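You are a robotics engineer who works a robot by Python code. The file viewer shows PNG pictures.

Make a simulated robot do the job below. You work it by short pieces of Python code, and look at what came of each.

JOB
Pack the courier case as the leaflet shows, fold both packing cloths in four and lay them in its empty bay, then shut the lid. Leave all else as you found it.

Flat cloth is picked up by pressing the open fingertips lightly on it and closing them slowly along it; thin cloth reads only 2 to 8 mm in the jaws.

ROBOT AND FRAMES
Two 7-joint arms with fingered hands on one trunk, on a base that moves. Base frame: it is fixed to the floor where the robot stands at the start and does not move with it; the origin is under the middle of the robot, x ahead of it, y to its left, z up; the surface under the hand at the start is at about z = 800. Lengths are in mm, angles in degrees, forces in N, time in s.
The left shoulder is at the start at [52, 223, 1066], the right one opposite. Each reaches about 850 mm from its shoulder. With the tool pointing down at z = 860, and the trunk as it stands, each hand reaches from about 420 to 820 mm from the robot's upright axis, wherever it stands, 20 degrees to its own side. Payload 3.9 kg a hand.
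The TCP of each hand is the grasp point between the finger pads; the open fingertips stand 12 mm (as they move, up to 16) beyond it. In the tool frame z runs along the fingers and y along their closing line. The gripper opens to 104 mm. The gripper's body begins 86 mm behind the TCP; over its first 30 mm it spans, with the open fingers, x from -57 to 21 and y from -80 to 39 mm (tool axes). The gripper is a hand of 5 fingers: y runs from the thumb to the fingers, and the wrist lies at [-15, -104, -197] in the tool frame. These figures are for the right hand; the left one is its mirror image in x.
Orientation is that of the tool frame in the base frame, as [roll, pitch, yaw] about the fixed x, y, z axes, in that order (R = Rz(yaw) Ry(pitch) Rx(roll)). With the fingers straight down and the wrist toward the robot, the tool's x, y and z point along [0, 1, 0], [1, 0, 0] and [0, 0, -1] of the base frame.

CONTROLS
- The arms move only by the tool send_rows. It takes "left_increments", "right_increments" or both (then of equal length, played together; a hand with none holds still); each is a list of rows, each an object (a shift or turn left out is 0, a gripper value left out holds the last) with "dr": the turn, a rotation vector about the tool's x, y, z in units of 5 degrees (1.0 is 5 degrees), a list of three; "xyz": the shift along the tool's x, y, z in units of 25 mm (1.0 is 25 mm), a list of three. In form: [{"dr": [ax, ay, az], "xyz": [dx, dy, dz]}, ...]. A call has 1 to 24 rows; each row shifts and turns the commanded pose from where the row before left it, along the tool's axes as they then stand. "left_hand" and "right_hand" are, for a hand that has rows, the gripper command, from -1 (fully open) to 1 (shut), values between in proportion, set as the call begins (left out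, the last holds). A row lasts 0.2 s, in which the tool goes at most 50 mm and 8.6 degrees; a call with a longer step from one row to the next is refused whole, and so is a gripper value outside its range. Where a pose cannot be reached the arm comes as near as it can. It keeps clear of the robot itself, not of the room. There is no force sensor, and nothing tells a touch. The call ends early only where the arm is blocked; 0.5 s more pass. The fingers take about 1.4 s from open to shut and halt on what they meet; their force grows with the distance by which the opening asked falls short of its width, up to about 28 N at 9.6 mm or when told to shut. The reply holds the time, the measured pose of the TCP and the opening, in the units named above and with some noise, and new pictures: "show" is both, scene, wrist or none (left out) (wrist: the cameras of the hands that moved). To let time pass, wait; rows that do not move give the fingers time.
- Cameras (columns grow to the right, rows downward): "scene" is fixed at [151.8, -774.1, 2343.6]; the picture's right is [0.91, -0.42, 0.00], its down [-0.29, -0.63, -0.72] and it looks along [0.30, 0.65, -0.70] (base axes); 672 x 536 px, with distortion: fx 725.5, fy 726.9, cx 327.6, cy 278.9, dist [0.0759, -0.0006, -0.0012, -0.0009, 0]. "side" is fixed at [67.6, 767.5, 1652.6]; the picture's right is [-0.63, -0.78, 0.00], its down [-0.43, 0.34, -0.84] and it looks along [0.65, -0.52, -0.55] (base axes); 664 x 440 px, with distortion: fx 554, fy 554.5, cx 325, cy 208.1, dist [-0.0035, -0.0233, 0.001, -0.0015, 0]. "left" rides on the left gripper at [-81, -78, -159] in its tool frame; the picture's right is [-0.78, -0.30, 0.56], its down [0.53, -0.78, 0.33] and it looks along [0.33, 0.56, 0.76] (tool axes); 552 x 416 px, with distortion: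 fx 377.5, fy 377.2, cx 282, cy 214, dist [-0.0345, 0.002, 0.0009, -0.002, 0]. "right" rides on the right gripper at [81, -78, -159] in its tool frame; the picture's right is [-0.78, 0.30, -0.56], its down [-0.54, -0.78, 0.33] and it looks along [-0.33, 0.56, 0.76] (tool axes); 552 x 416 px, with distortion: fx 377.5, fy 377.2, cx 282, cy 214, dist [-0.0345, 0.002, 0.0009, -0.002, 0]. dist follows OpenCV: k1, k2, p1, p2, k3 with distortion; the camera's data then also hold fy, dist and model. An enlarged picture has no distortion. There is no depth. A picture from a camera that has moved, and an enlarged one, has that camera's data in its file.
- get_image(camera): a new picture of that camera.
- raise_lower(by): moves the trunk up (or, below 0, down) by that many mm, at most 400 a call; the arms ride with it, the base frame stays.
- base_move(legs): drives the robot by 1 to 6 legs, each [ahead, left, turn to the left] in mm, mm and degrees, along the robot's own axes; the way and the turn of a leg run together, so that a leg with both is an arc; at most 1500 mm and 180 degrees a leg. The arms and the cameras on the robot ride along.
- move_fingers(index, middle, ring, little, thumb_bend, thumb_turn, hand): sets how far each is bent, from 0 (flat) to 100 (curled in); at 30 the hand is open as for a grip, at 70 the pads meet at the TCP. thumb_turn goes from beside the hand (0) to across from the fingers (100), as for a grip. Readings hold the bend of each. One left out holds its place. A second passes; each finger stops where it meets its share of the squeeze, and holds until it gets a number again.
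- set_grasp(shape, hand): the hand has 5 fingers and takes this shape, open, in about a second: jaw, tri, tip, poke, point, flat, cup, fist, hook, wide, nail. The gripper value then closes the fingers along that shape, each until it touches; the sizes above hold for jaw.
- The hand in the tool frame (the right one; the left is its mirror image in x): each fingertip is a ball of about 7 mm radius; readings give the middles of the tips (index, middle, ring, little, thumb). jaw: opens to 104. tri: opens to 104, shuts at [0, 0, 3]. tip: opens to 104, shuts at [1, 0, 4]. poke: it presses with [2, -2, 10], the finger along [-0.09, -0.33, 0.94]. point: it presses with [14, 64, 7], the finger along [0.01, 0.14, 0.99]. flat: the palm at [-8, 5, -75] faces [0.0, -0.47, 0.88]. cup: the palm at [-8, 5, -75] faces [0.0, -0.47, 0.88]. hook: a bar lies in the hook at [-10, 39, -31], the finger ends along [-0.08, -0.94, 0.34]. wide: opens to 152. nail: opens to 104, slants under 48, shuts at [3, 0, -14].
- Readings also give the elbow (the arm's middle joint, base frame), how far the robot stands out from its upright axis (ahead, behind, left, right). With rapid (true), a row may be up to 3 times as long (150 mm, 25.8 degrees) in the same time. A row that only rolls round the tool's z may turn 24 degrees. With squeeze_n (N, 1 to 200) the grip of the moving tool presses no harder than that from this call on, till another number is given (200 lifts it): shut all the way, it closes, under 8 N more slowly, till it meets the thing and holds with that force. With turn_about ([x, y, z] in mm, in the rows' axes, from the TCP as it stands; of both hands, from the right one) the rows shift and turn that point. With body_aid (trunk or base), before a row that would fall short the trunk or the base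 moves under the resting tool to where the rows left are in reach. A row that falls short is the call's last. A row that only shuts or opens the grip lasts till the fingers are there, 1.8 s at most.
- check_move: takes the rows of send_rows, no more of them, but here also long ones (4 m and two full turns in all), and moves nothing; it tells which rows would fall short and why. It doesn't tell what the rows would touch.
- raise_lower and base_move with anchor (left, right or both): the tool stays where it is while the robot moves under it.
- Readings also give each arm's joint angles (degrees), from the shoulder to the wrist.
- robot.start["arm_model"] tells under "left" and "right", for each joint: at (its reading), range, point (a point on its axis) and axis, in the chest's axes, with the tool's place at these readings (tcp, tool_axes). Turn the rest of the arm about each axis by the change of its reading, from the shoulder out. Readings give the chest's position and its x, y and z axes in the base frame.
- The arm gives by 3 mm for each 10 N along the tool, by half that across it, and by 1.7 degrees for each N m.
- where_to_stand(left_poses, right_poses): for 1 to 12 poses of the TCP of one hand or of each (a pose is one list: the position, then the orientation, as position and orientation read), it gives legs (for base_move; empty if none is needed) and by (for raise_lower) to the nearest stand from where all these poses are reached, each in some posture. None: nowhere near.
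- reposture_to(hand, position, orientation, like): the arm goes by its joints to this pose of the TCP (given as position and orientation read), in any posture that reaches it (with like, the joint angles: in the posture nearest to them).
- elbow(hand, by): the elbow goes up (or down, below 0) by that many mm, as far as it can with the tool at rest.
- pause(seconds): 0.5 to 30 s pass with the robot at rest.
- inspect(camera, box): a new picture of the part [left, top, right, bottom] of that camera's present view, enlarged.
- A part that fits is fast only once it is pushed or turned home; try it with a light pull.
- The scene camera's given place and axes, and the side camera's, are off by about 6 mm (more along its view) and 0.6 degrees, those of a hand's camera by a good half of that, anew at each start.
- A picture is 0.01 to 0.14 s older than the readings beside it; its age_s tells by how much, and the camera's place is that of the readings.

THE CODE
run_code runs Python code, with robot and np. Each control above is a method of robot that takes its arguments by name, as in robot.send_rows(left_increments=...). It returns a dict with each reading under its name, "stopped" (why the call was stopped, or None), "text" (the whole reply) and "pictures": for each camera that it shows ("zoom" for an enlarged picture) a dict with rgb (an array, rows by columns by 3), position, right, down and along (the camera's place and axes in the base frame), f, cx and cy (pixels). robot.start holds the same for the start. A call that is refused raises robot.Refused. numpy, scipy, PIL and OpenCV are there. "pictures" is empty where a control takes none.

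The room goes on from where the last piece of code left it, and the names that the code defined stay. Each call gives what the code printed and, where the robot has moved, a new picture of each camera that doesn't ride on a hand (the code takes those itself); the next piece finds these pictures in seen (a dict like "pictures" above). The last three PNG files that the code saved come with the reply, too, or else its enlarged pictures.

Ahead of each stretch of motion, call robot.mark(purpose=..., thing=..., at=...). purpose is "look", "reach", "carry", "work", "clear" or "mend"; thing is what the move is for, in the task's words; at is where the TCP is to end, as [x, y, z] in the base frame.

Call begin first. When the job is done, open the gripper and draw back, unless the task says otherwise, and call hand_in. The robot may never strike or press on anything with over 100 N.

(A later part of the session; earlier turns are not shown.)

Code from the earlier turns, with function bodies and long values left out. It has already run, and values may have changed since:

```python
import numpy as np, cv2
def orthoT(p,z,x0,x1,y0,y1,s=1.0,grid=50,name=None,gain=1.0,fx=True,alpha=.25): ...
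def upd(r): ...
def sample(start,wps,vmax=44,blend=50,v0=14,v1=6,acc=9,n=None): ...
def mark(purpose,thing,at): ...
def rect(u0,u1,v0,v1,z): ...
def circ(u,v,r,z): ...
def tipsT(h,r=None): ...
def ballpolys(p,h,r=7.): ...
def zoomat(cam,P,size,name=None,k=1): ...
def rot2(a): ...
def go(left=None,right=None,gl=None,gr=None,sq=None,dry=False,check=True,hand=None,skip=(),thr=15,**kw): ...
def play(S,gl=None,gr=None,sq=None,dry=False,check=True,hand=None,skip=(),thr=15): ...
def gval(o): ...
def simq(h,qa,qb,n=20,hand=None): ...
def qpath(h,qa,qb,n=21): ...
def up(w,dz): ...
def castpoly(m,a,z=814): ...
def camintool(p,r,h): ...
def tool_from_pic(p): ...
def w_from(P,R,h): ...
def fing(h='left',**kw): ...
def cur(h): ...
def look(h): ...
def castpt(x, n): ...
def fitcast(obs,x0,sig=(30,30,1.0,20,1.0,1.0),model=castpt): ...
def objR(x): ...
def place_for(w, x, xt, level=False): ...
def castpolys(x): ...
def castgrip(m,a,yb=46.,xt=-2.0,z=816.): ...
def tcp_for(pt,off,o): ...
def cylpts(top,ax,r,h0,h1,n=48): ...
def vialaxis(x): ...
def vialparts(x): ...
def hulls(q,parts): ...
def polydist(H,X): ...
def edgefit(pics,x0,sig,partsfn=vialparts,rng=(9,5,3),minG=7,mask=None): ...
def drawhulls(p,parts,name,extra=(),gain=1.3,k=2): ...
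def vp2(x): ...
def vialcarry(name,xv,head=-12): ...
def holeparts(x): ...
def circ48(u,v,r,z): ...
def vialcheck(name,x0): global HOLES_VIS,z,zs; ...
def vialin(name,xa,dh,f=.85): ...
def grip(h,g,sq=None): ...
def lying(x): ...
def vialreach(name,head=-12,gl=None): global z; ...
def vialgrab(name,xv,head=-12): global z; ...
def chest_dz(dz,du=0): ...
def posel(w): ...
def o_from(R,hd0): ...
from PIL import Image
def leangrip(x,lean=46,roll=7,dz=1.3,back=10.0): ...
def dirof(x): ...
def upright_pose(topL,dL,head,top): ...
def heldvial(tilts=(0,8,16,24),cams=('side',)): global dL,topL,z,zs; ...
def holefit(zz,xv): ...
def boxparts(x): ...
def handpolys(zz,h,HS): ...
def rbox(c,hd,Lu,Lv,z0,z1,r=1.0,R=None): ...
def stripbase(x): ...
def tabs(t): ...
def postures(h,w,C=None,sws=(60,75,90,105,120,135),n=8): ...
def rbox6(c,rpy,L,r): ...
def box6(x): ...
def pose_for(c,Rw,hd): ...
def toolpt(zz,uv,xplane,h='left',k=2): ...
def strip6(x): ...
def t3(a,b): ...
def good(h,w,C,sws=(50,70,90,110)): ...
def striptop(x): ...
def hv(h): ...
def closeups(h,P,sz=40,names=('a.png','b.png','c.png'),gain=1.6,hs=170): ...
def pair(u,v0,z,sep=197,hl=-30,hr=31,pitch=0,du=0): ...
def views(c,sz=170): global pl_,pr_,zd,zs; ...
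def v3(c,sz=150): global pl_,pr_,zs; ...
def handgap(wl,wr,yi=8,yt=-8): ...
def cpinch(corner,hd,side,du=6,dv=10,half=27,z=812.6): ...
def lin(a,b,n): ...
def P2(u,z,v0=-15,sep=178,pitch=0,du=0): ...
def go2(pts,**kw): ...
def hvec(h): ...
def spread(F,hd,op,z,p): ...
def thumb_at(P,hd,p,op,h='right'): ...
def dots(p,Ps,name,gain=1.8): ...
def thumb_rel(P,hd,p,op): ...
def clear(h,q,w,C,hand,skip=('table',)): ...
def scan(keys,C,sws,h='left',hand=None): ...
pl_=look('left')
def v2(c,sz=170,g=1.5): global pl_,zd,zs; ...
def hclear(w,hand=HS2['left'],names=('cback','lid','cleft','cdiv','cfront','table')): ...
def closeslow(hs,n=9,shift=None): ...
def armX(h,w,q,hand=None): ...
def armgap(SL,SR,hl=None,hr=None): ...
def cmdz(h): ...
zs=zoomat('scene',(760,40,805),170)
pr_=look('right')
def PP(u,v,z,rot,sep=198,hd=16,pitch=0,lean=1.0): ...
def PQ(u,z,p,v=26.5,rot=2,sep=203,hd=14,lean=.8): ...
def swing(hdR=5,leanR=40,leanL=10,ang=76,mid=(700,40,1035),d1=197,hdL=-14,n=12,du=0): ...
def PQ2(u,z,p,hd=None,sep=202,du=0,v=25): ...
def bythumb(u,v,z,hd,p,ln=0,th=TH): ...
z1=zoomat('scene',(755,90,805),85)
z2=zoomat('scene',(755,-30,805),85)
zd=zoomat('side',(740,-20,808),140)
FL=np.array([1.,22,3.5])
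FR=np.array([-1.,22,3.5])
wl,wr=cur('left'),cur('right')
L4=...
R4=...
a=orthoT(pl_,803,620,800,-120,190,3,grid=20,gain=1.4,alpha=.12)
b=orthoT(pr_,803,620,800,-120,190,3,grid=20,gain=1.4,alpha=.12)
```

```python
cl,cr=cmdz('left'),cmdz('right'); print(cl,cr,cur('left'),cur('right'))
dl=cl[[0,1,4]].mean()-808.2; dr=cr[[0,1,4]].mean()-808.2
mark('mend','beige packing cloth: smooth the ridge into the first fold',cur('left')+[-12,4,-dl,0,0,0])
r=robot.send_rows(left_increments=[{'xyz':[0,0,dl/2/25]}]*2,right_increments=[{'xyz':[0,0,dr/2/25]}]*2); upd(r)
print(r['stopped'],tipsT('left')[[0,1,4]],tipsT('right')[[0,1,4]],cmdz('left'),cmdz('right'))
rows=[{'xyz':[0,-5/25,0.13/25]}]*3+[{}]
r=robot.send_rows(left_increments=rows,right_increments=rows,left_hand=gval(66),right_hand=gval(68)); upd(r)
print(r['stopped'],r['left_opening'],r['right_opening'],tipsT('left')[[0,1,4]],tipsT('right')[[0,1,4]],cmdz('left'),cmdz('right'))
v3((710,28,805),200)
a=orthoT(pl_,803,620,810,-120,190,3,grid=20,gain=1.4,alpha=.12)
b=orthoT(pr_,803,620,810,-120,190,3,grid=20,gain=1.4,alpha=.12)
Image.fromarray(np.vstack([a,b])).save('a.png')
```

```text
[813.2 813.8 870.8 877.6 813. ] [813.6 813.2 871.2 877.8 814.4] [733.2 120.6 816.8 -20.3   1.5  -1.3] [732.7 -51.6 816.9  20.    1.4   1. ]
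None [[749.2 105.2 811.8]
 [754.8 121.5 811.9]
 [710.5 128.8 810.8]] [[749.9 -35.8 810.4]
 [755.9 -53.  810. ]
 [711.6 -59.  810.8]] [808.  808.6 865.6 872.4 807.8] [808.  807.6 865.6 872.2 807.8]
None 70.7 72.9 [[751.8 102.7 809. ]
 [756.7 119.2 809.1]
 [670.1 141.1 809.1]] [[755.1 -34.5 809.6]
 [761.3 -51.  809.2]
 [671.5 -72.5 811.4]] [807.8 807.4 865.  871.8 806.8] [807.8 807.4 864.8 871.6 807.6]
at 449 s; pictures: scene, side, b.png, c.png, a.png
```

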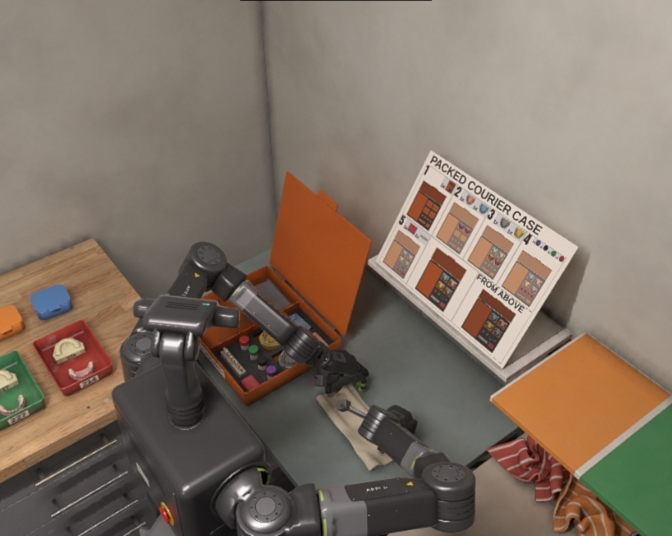

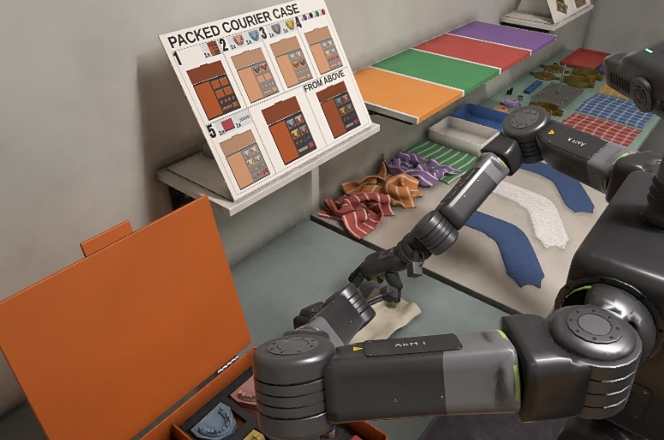

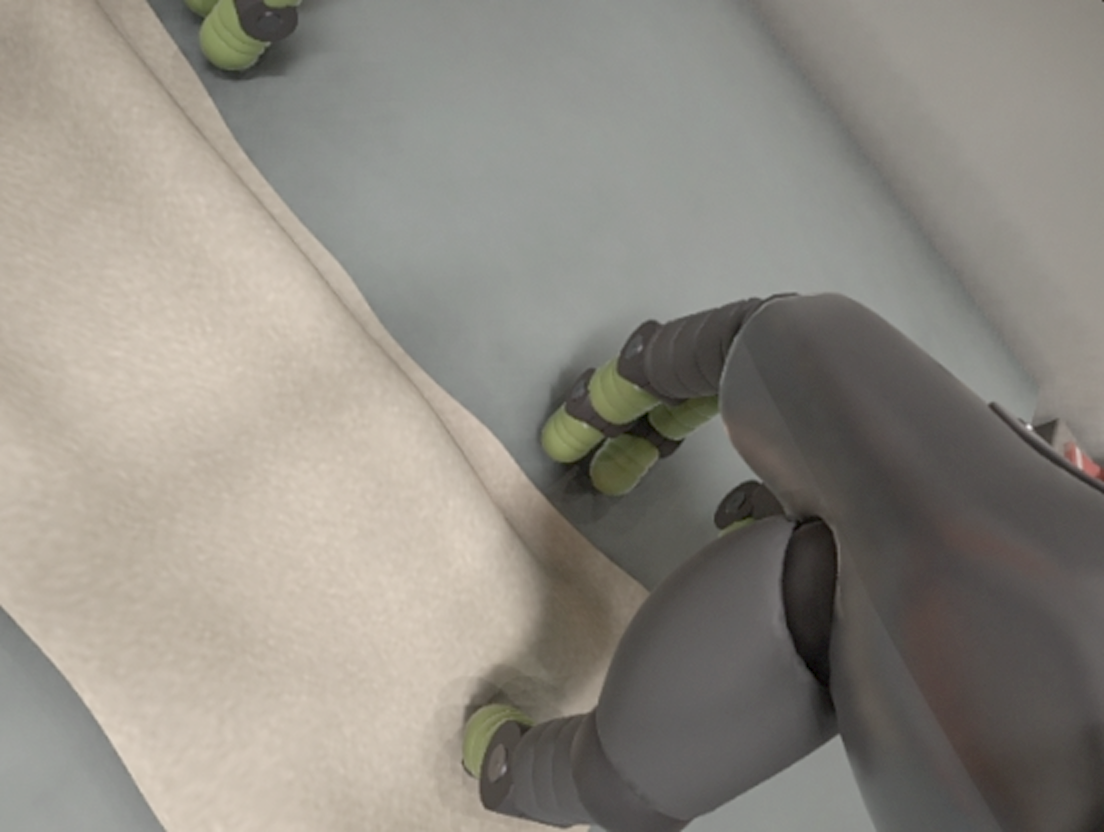

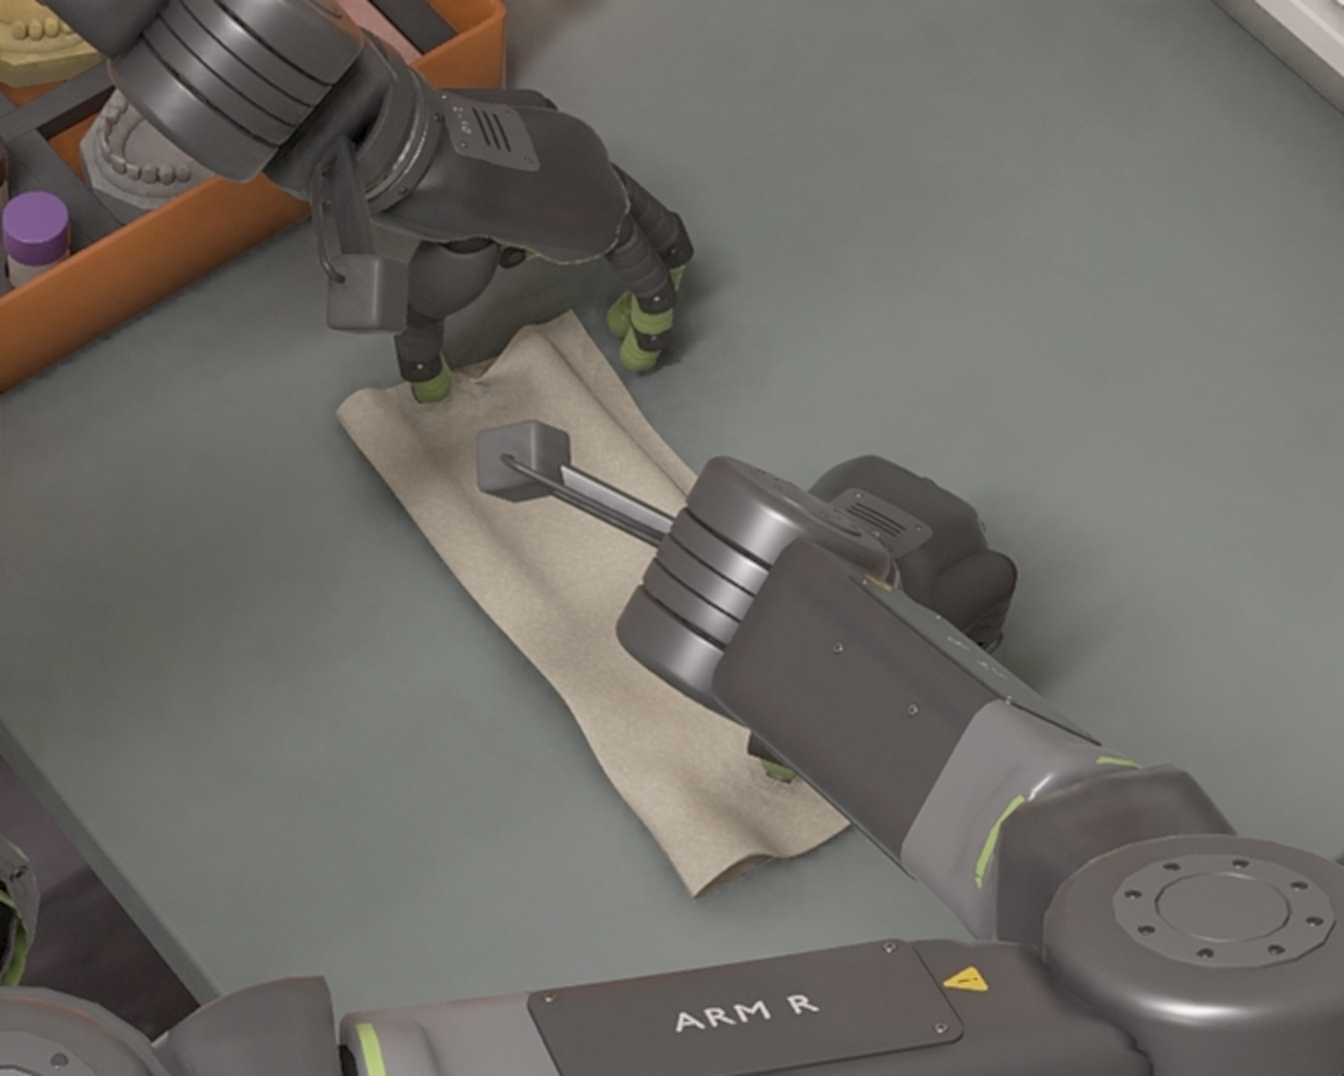

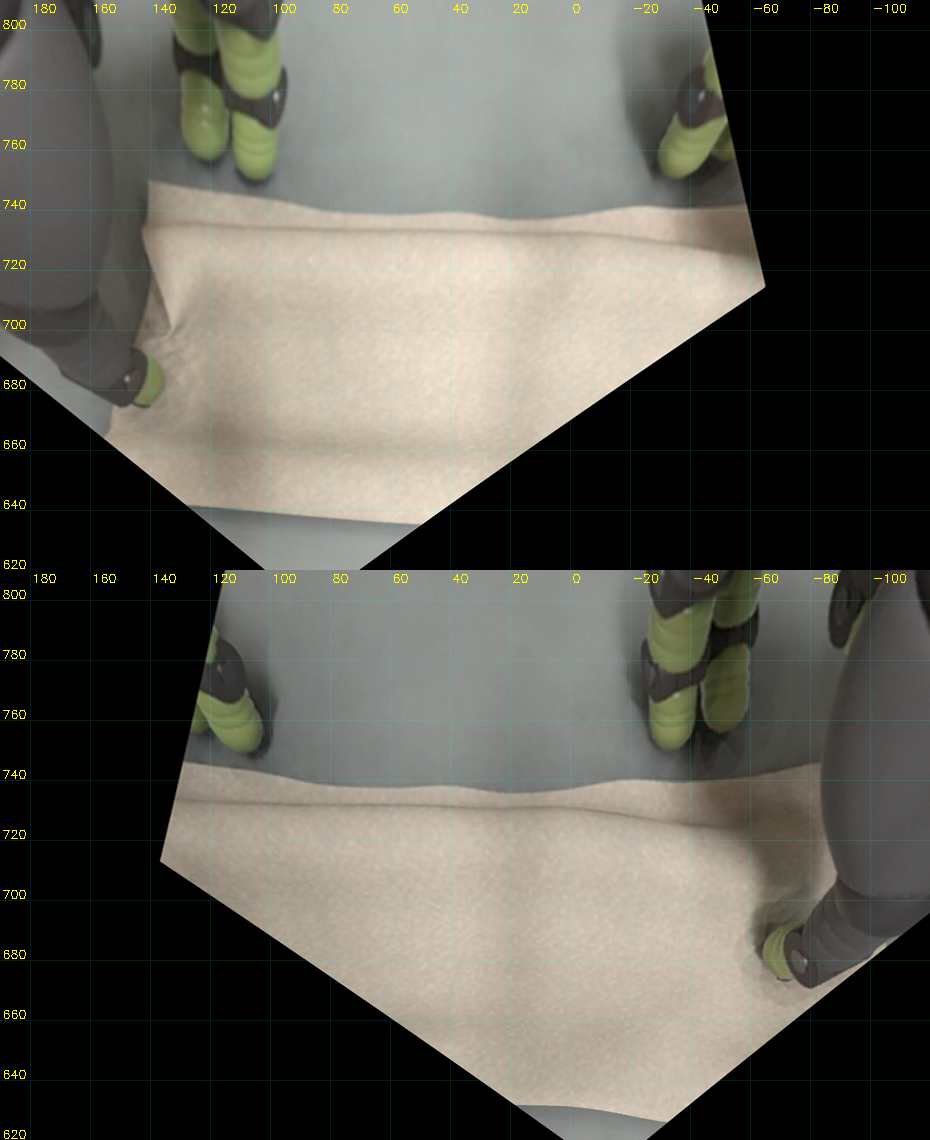

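```python
wl,wr=cur('left'),cur('right'); print(wl,wr)
L5=[wl+[0,0,28,0,0,0],np.array([704,118,868,-34,0,0.]),np.array([692,70,880,-68,0,0.]),np.array([686,30,870,-86,0,0.])]
R5=[wr+[0,0,28,0,0,0],np.array([706,-110,876,23,0,0.]),np.array([696,-176,892,27,0,0.]),np.array([690,-206,895,28,0,0.])]
n=max(len(sample(cur(h),w,vmax=36,blend=20))-1 for h,w in (('left',L5),('right',R5)))
SL=sample(wl,L5,n=n,vmax=36,blend=20); SR=sample(wr,R5,n=n,vmax=36,blend=20)
print(n,[handgap(a,b,43,-43)[0] for a,b in zip(SL,SR)])
print(armgap(SL,SR))
play({'left':SL,'right':SR},dry=True,skip=('beige_cloth','table'))
```

```text
[717.6 125.1 813.4 -20.1   1.2  -1.2] [717.2 -56.5 812.7  19.8   1.1   1.1]
13 [33.3, 34.1, 42.1, 58.2, 79.2, 100.4, 124.2, 135.6, 140.1, 141.5, 138.4, 136.3, 135.6, 136.0]
(33.3, 0, 'cam', 'cam')
left n=13 margin(30, 'j4', 3) fails[] q_end [  94   33 -111   97  111  -37  -37] {}
right n=13 margin(24, 'j3', 13) fails[] q_end [ 107   59 -123  120   55  -40   51] {}
every row is in reach
left fingertips at the last pose, as now bent (base frame): [[668.0, 132.0, 863.0], [685.0, 137.0, 863.0], [687.0, 187.0, 922.0], [698.0, 191.0, 929.0], [656.0, 212.0, 864.0]]
right fingertips at the last pose, as now bent (base frame): [[745.0, -26.0, 888.0], [756.0, -40.0, 888.0], [730.0, -83.0, 947.0], [737.0, -93.0, 954.0], [689.0, -86.0, 890.0]]
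at 449 s; pictures: scene, side
```

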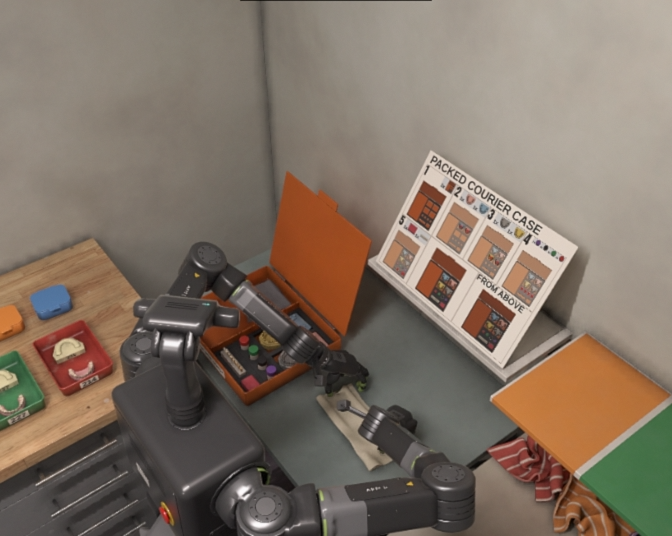

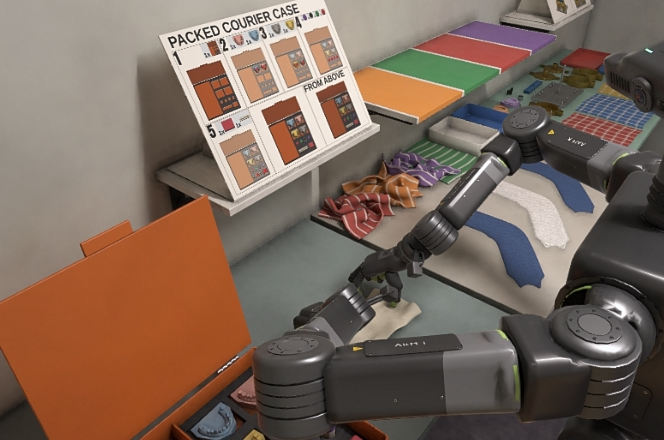

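```python
mark('reach','beige packing cloth: middle of the strip for the second fold',np.array([686,25,812]))
play({'left':SL,'right':SR})
v2((685,25,805),200)
a=orthoT(pl_,803,590,790,-130,190,3,grid=20,gain=1.4,alpha=.12)
b=orthoT(zs,803,590,790,-130,190,3,grid=20,gain=1.4,alpha=.12)
Image.fromarray(np.vstack([a,b])).save('a.png')
```

```text
t=453.1 rows=13 stopped=None
 left: [687.4  31.4 866.7 -86.   -0.    0.4] err [ 1.4  1.4 -3.3 -0.  -0.   0.4] open 64.5 q [  93   33 -111   97  110  -37  -36] sw 106 elbow [ 547.   384.  1169.6]
 right: [ 690.9 -207.7  890.3   28.1    0.6    0.3] err [ 0.9 -1.7 -4.7  0.1  0.6  0.3] open 66.7 q [ 108   59 -126  120   54  -38   52] sw 109 elbow [ 444.8 -505.9 1210.2]
at 453 s; pictures: scene, side, b.png, c.png, a.png
```

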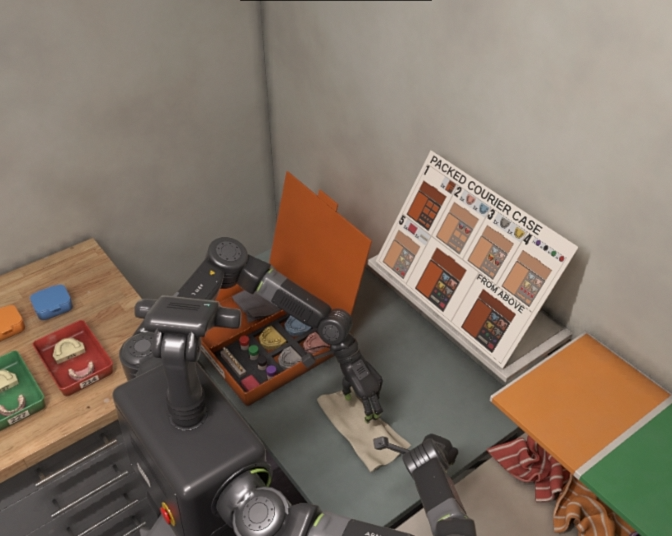

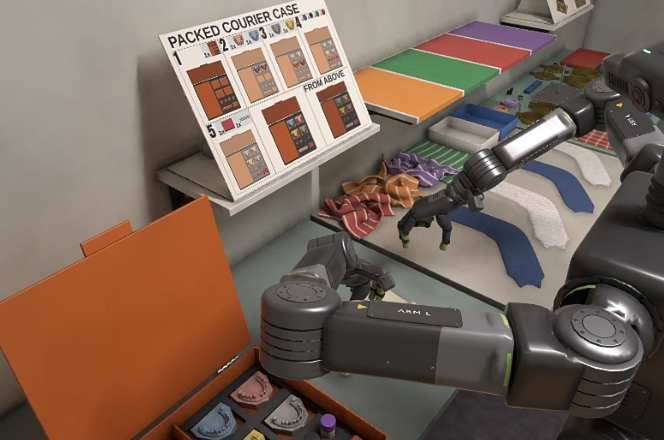

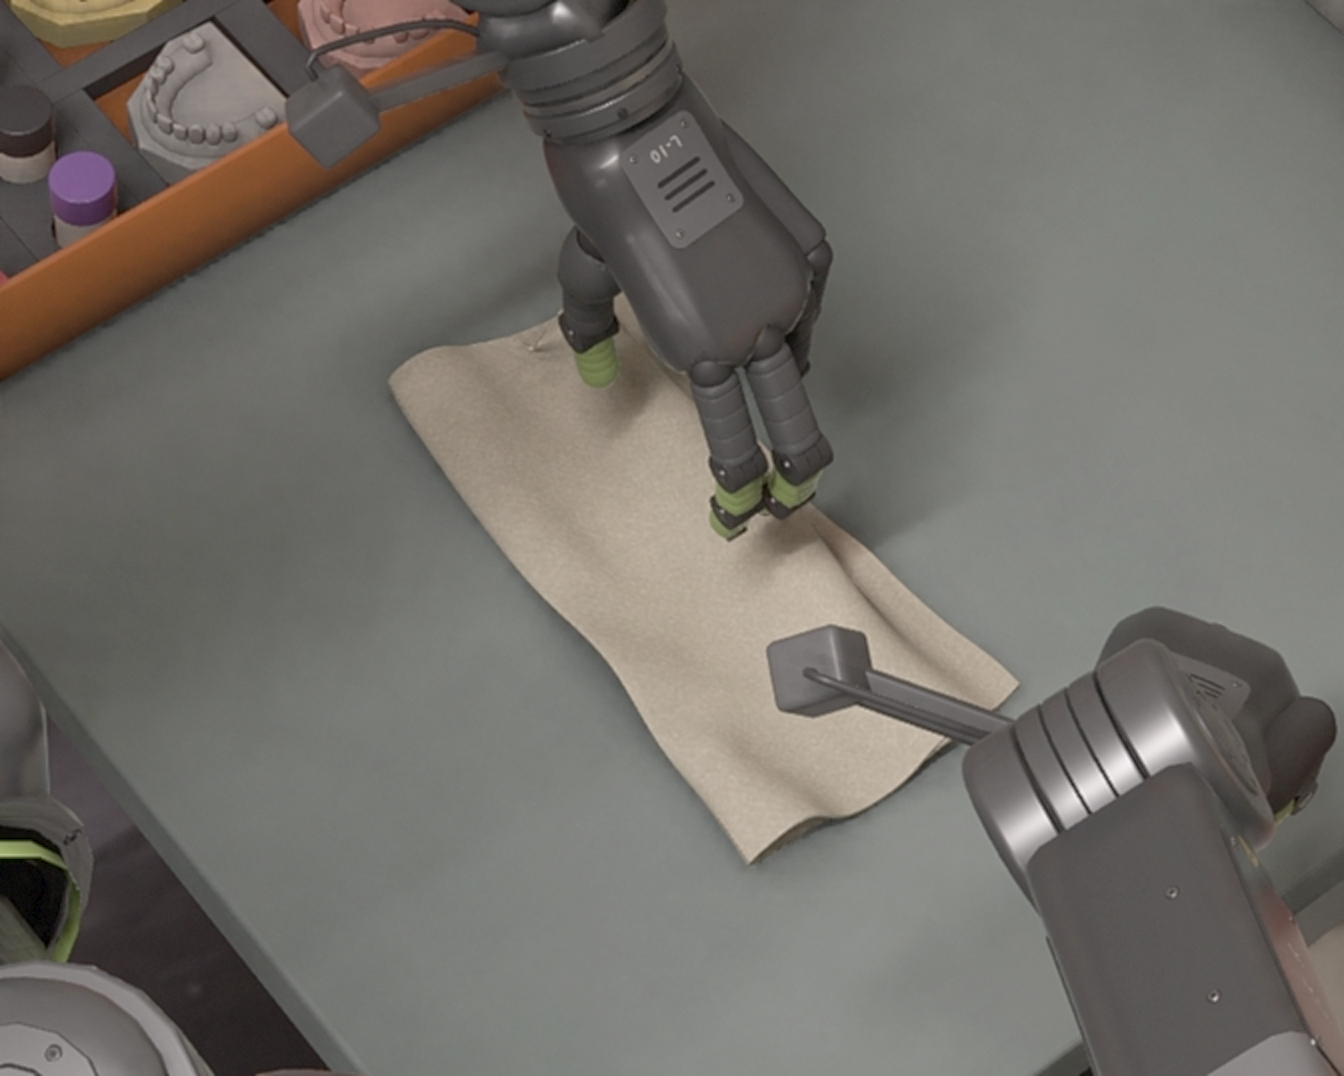

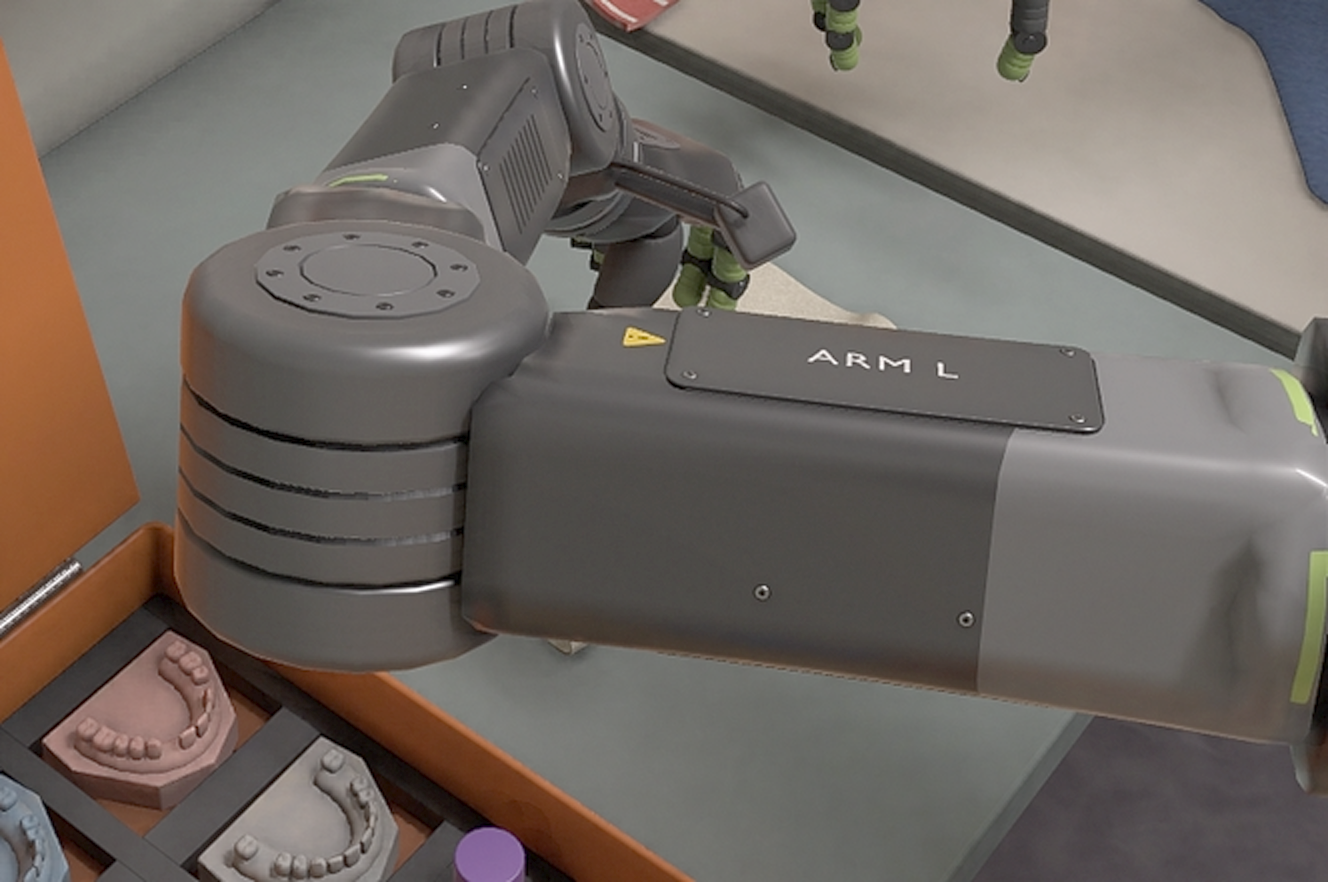

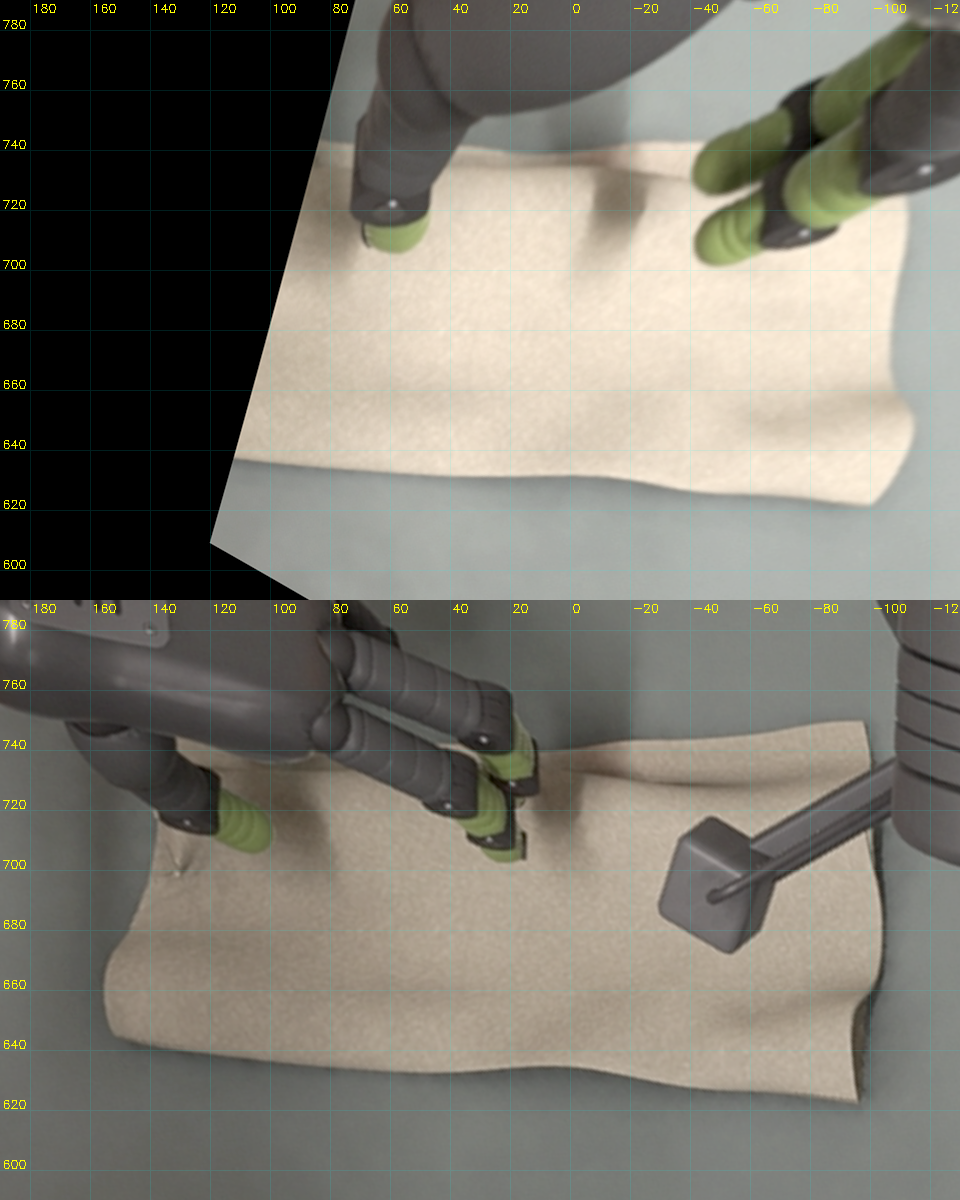

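```python
W=np.array([685,20,818.5,-92,1.0,0.])
go(left=[W+[0,1,22,1,0,0],W],gl=gval(52),vmax=22,v0=12,v1=4,blend=10)
c=cmdz('left'); print(c,tipsT('left')[[0,1,4]])
d=c[[0,1,4]].mean()-808.0
mark('work','beige packing cloth: pinch the middle of the strip',W+[0,0,-d,0,0,0])
r=robot.send_rows(left_increments=[{'xyz':[0,0,d/2/25]}]*2); upd(r)
print(r['stopped'],tipsT('left')[[0,1,4]],cmdz('left'))
v2((685,25,805),170)
```

```text
t=454.4 rows=4 stopped=None
 left: [684.5  20.7 818.4 -92.1   0.8  -0.2] err [-0.5  0.7 -0.1 -0.1 -0.2 -0.2] open 51.4 q [  85   30 -109   90  114  -38  -49] sw 103 elbow [ 556.1  367.9 1130.6]
[814.8 814.8 873.2 879.  814.6] [[674.5 -12.1 814.5]
 [691.8 -13.4 814.7]
 [685.6  54.2 815. ]]
None [[674.4 -12.7 809.3]
 [692.1 -15.1 809.1]
 [685.8  52.5 809.5]] [808.  808.  866.4 872.2 807.8]
at 455 s; pictures: scene, side, a.png, b.png, c.png
```

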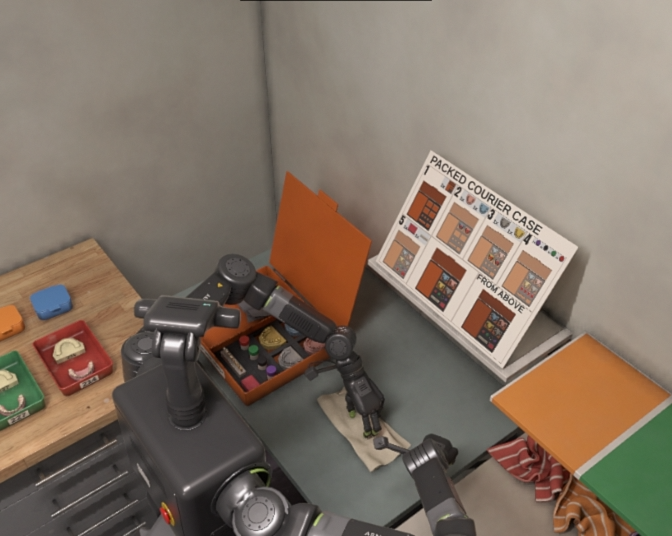

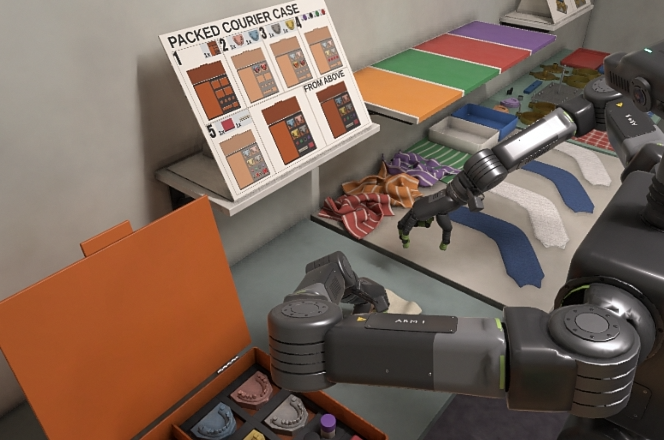

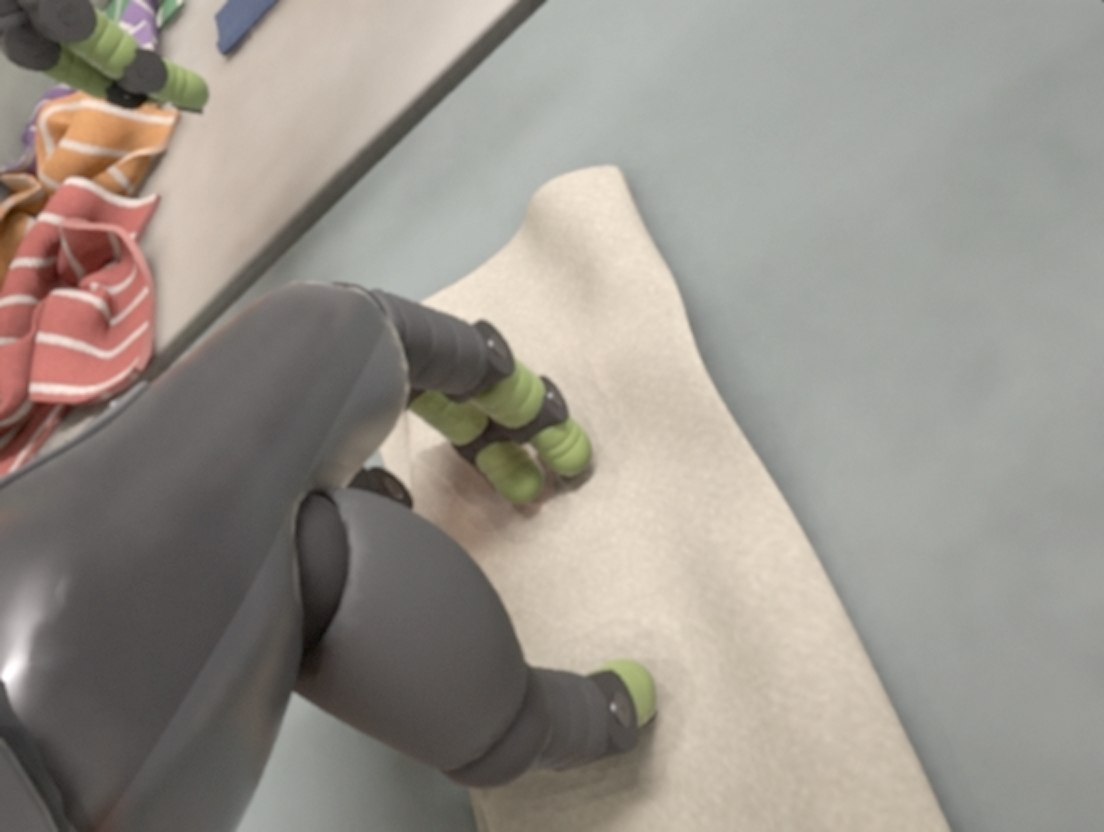

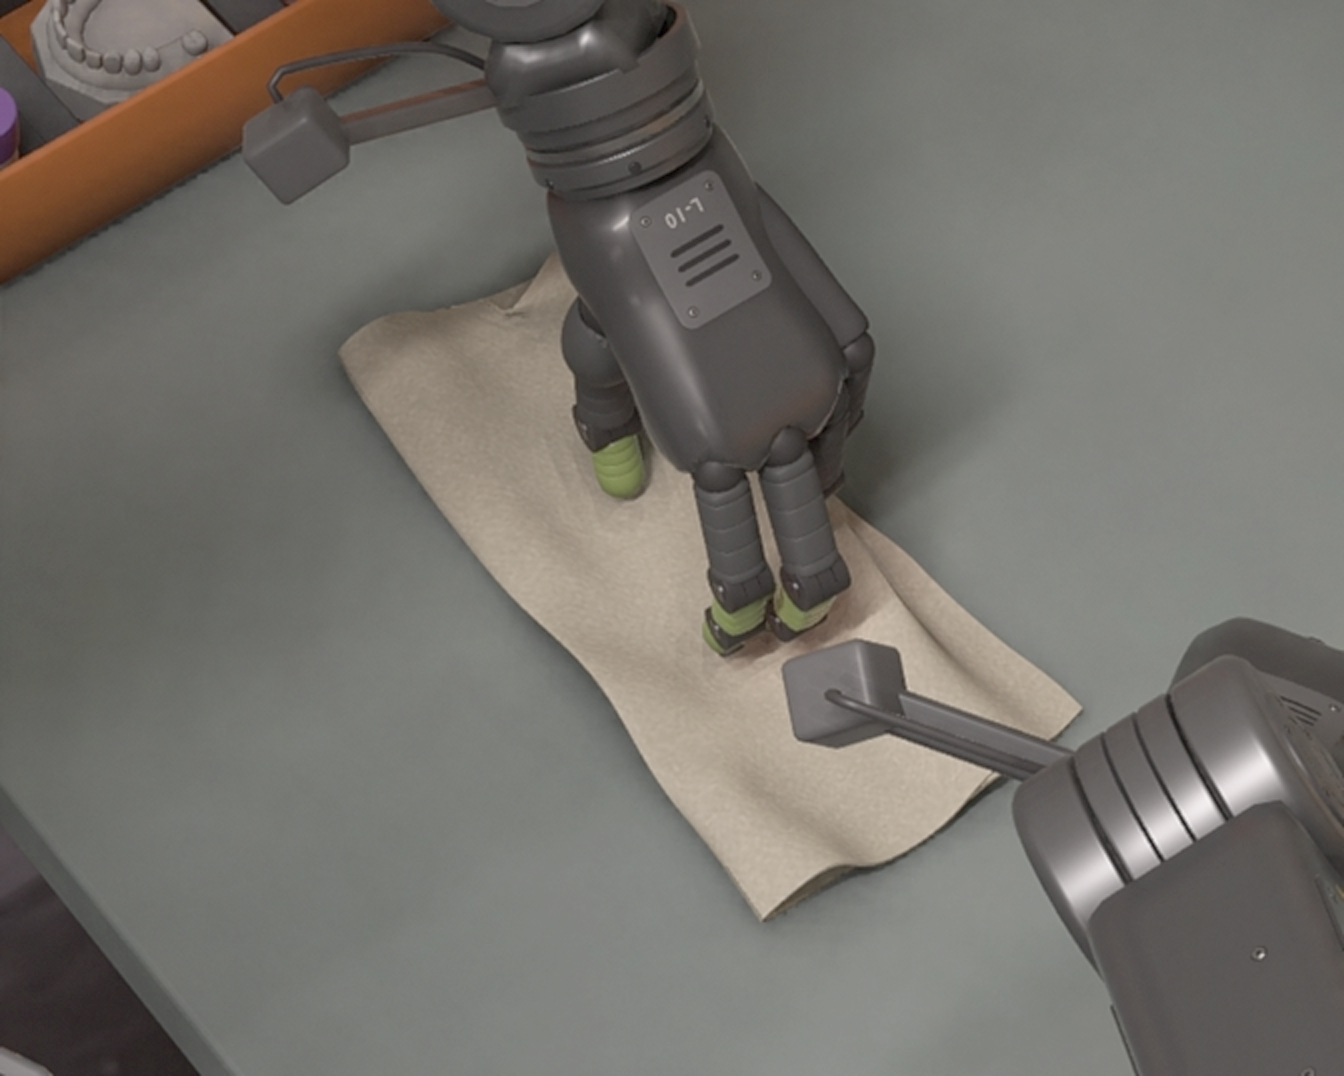

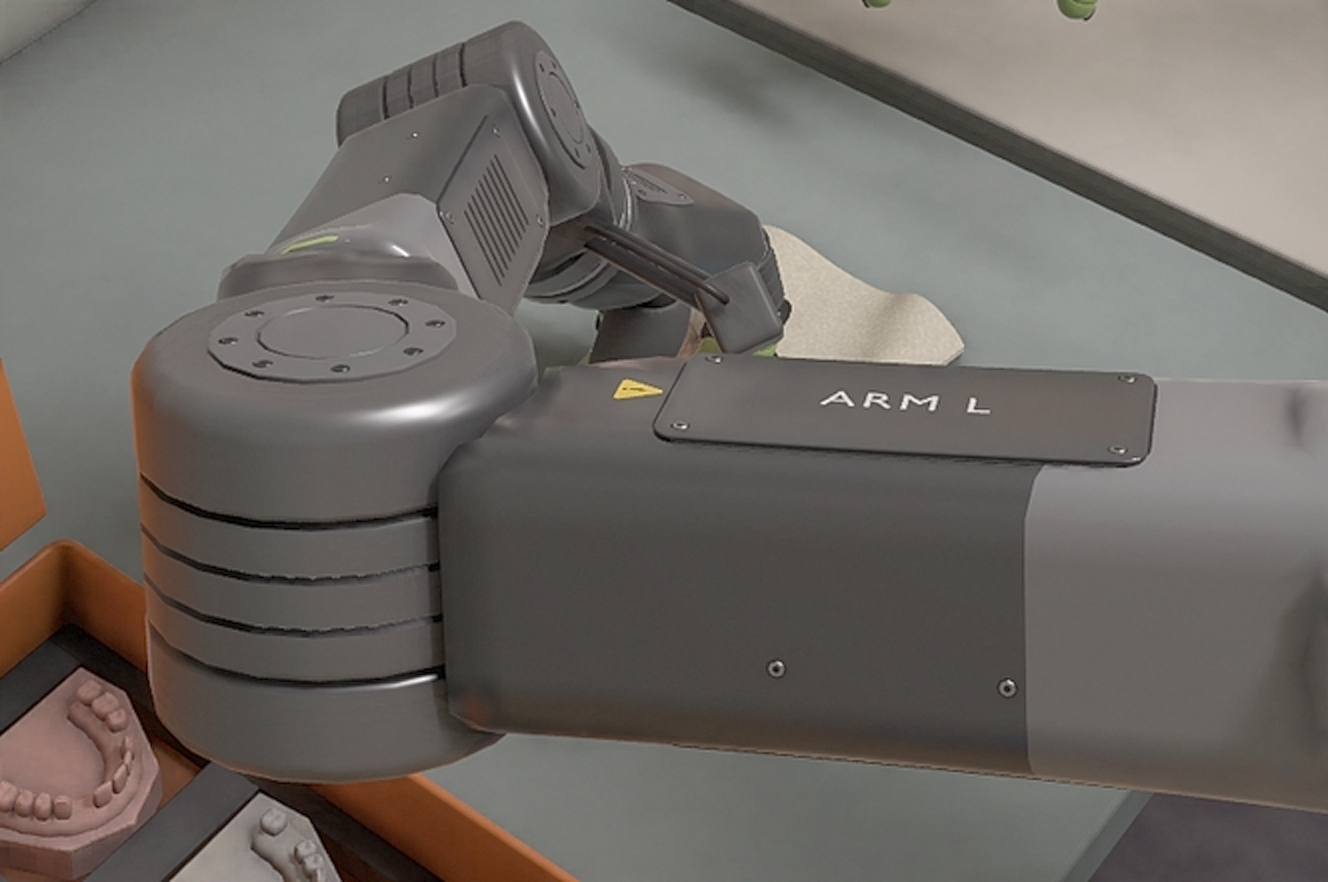

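```python
closeslow(['left'],n=10,shift={'left':[0,0,0.6]})
print(tipsT('left')[[0,1,4]],cmdz('left'))
v2((685,25,805),170)
b=orthoT(zs,803,590,790,-130,190,3,grid=20,gain=1.4,alpha=.12,name='c.png')
```

```text
left None [685.1  19.  812.9 -92.    0.8  -0.1] open 0.0 [[-9.4, 2.0, 3.6], [9.0, 4.5, 3.2], [1.9, -13.7, 3.5]] [70.0, 71.0, 96.0, 98.0, 67.0, 100.0]
[[675.6  17.3 809.3]
 [693.9  14.1 809.7]
 [687.5  32.5 809.2]] [806.6 806.8 871.6 877.2 807.4]
at 460 s; pictures: scene, side, a.png, b.png, c.png
```

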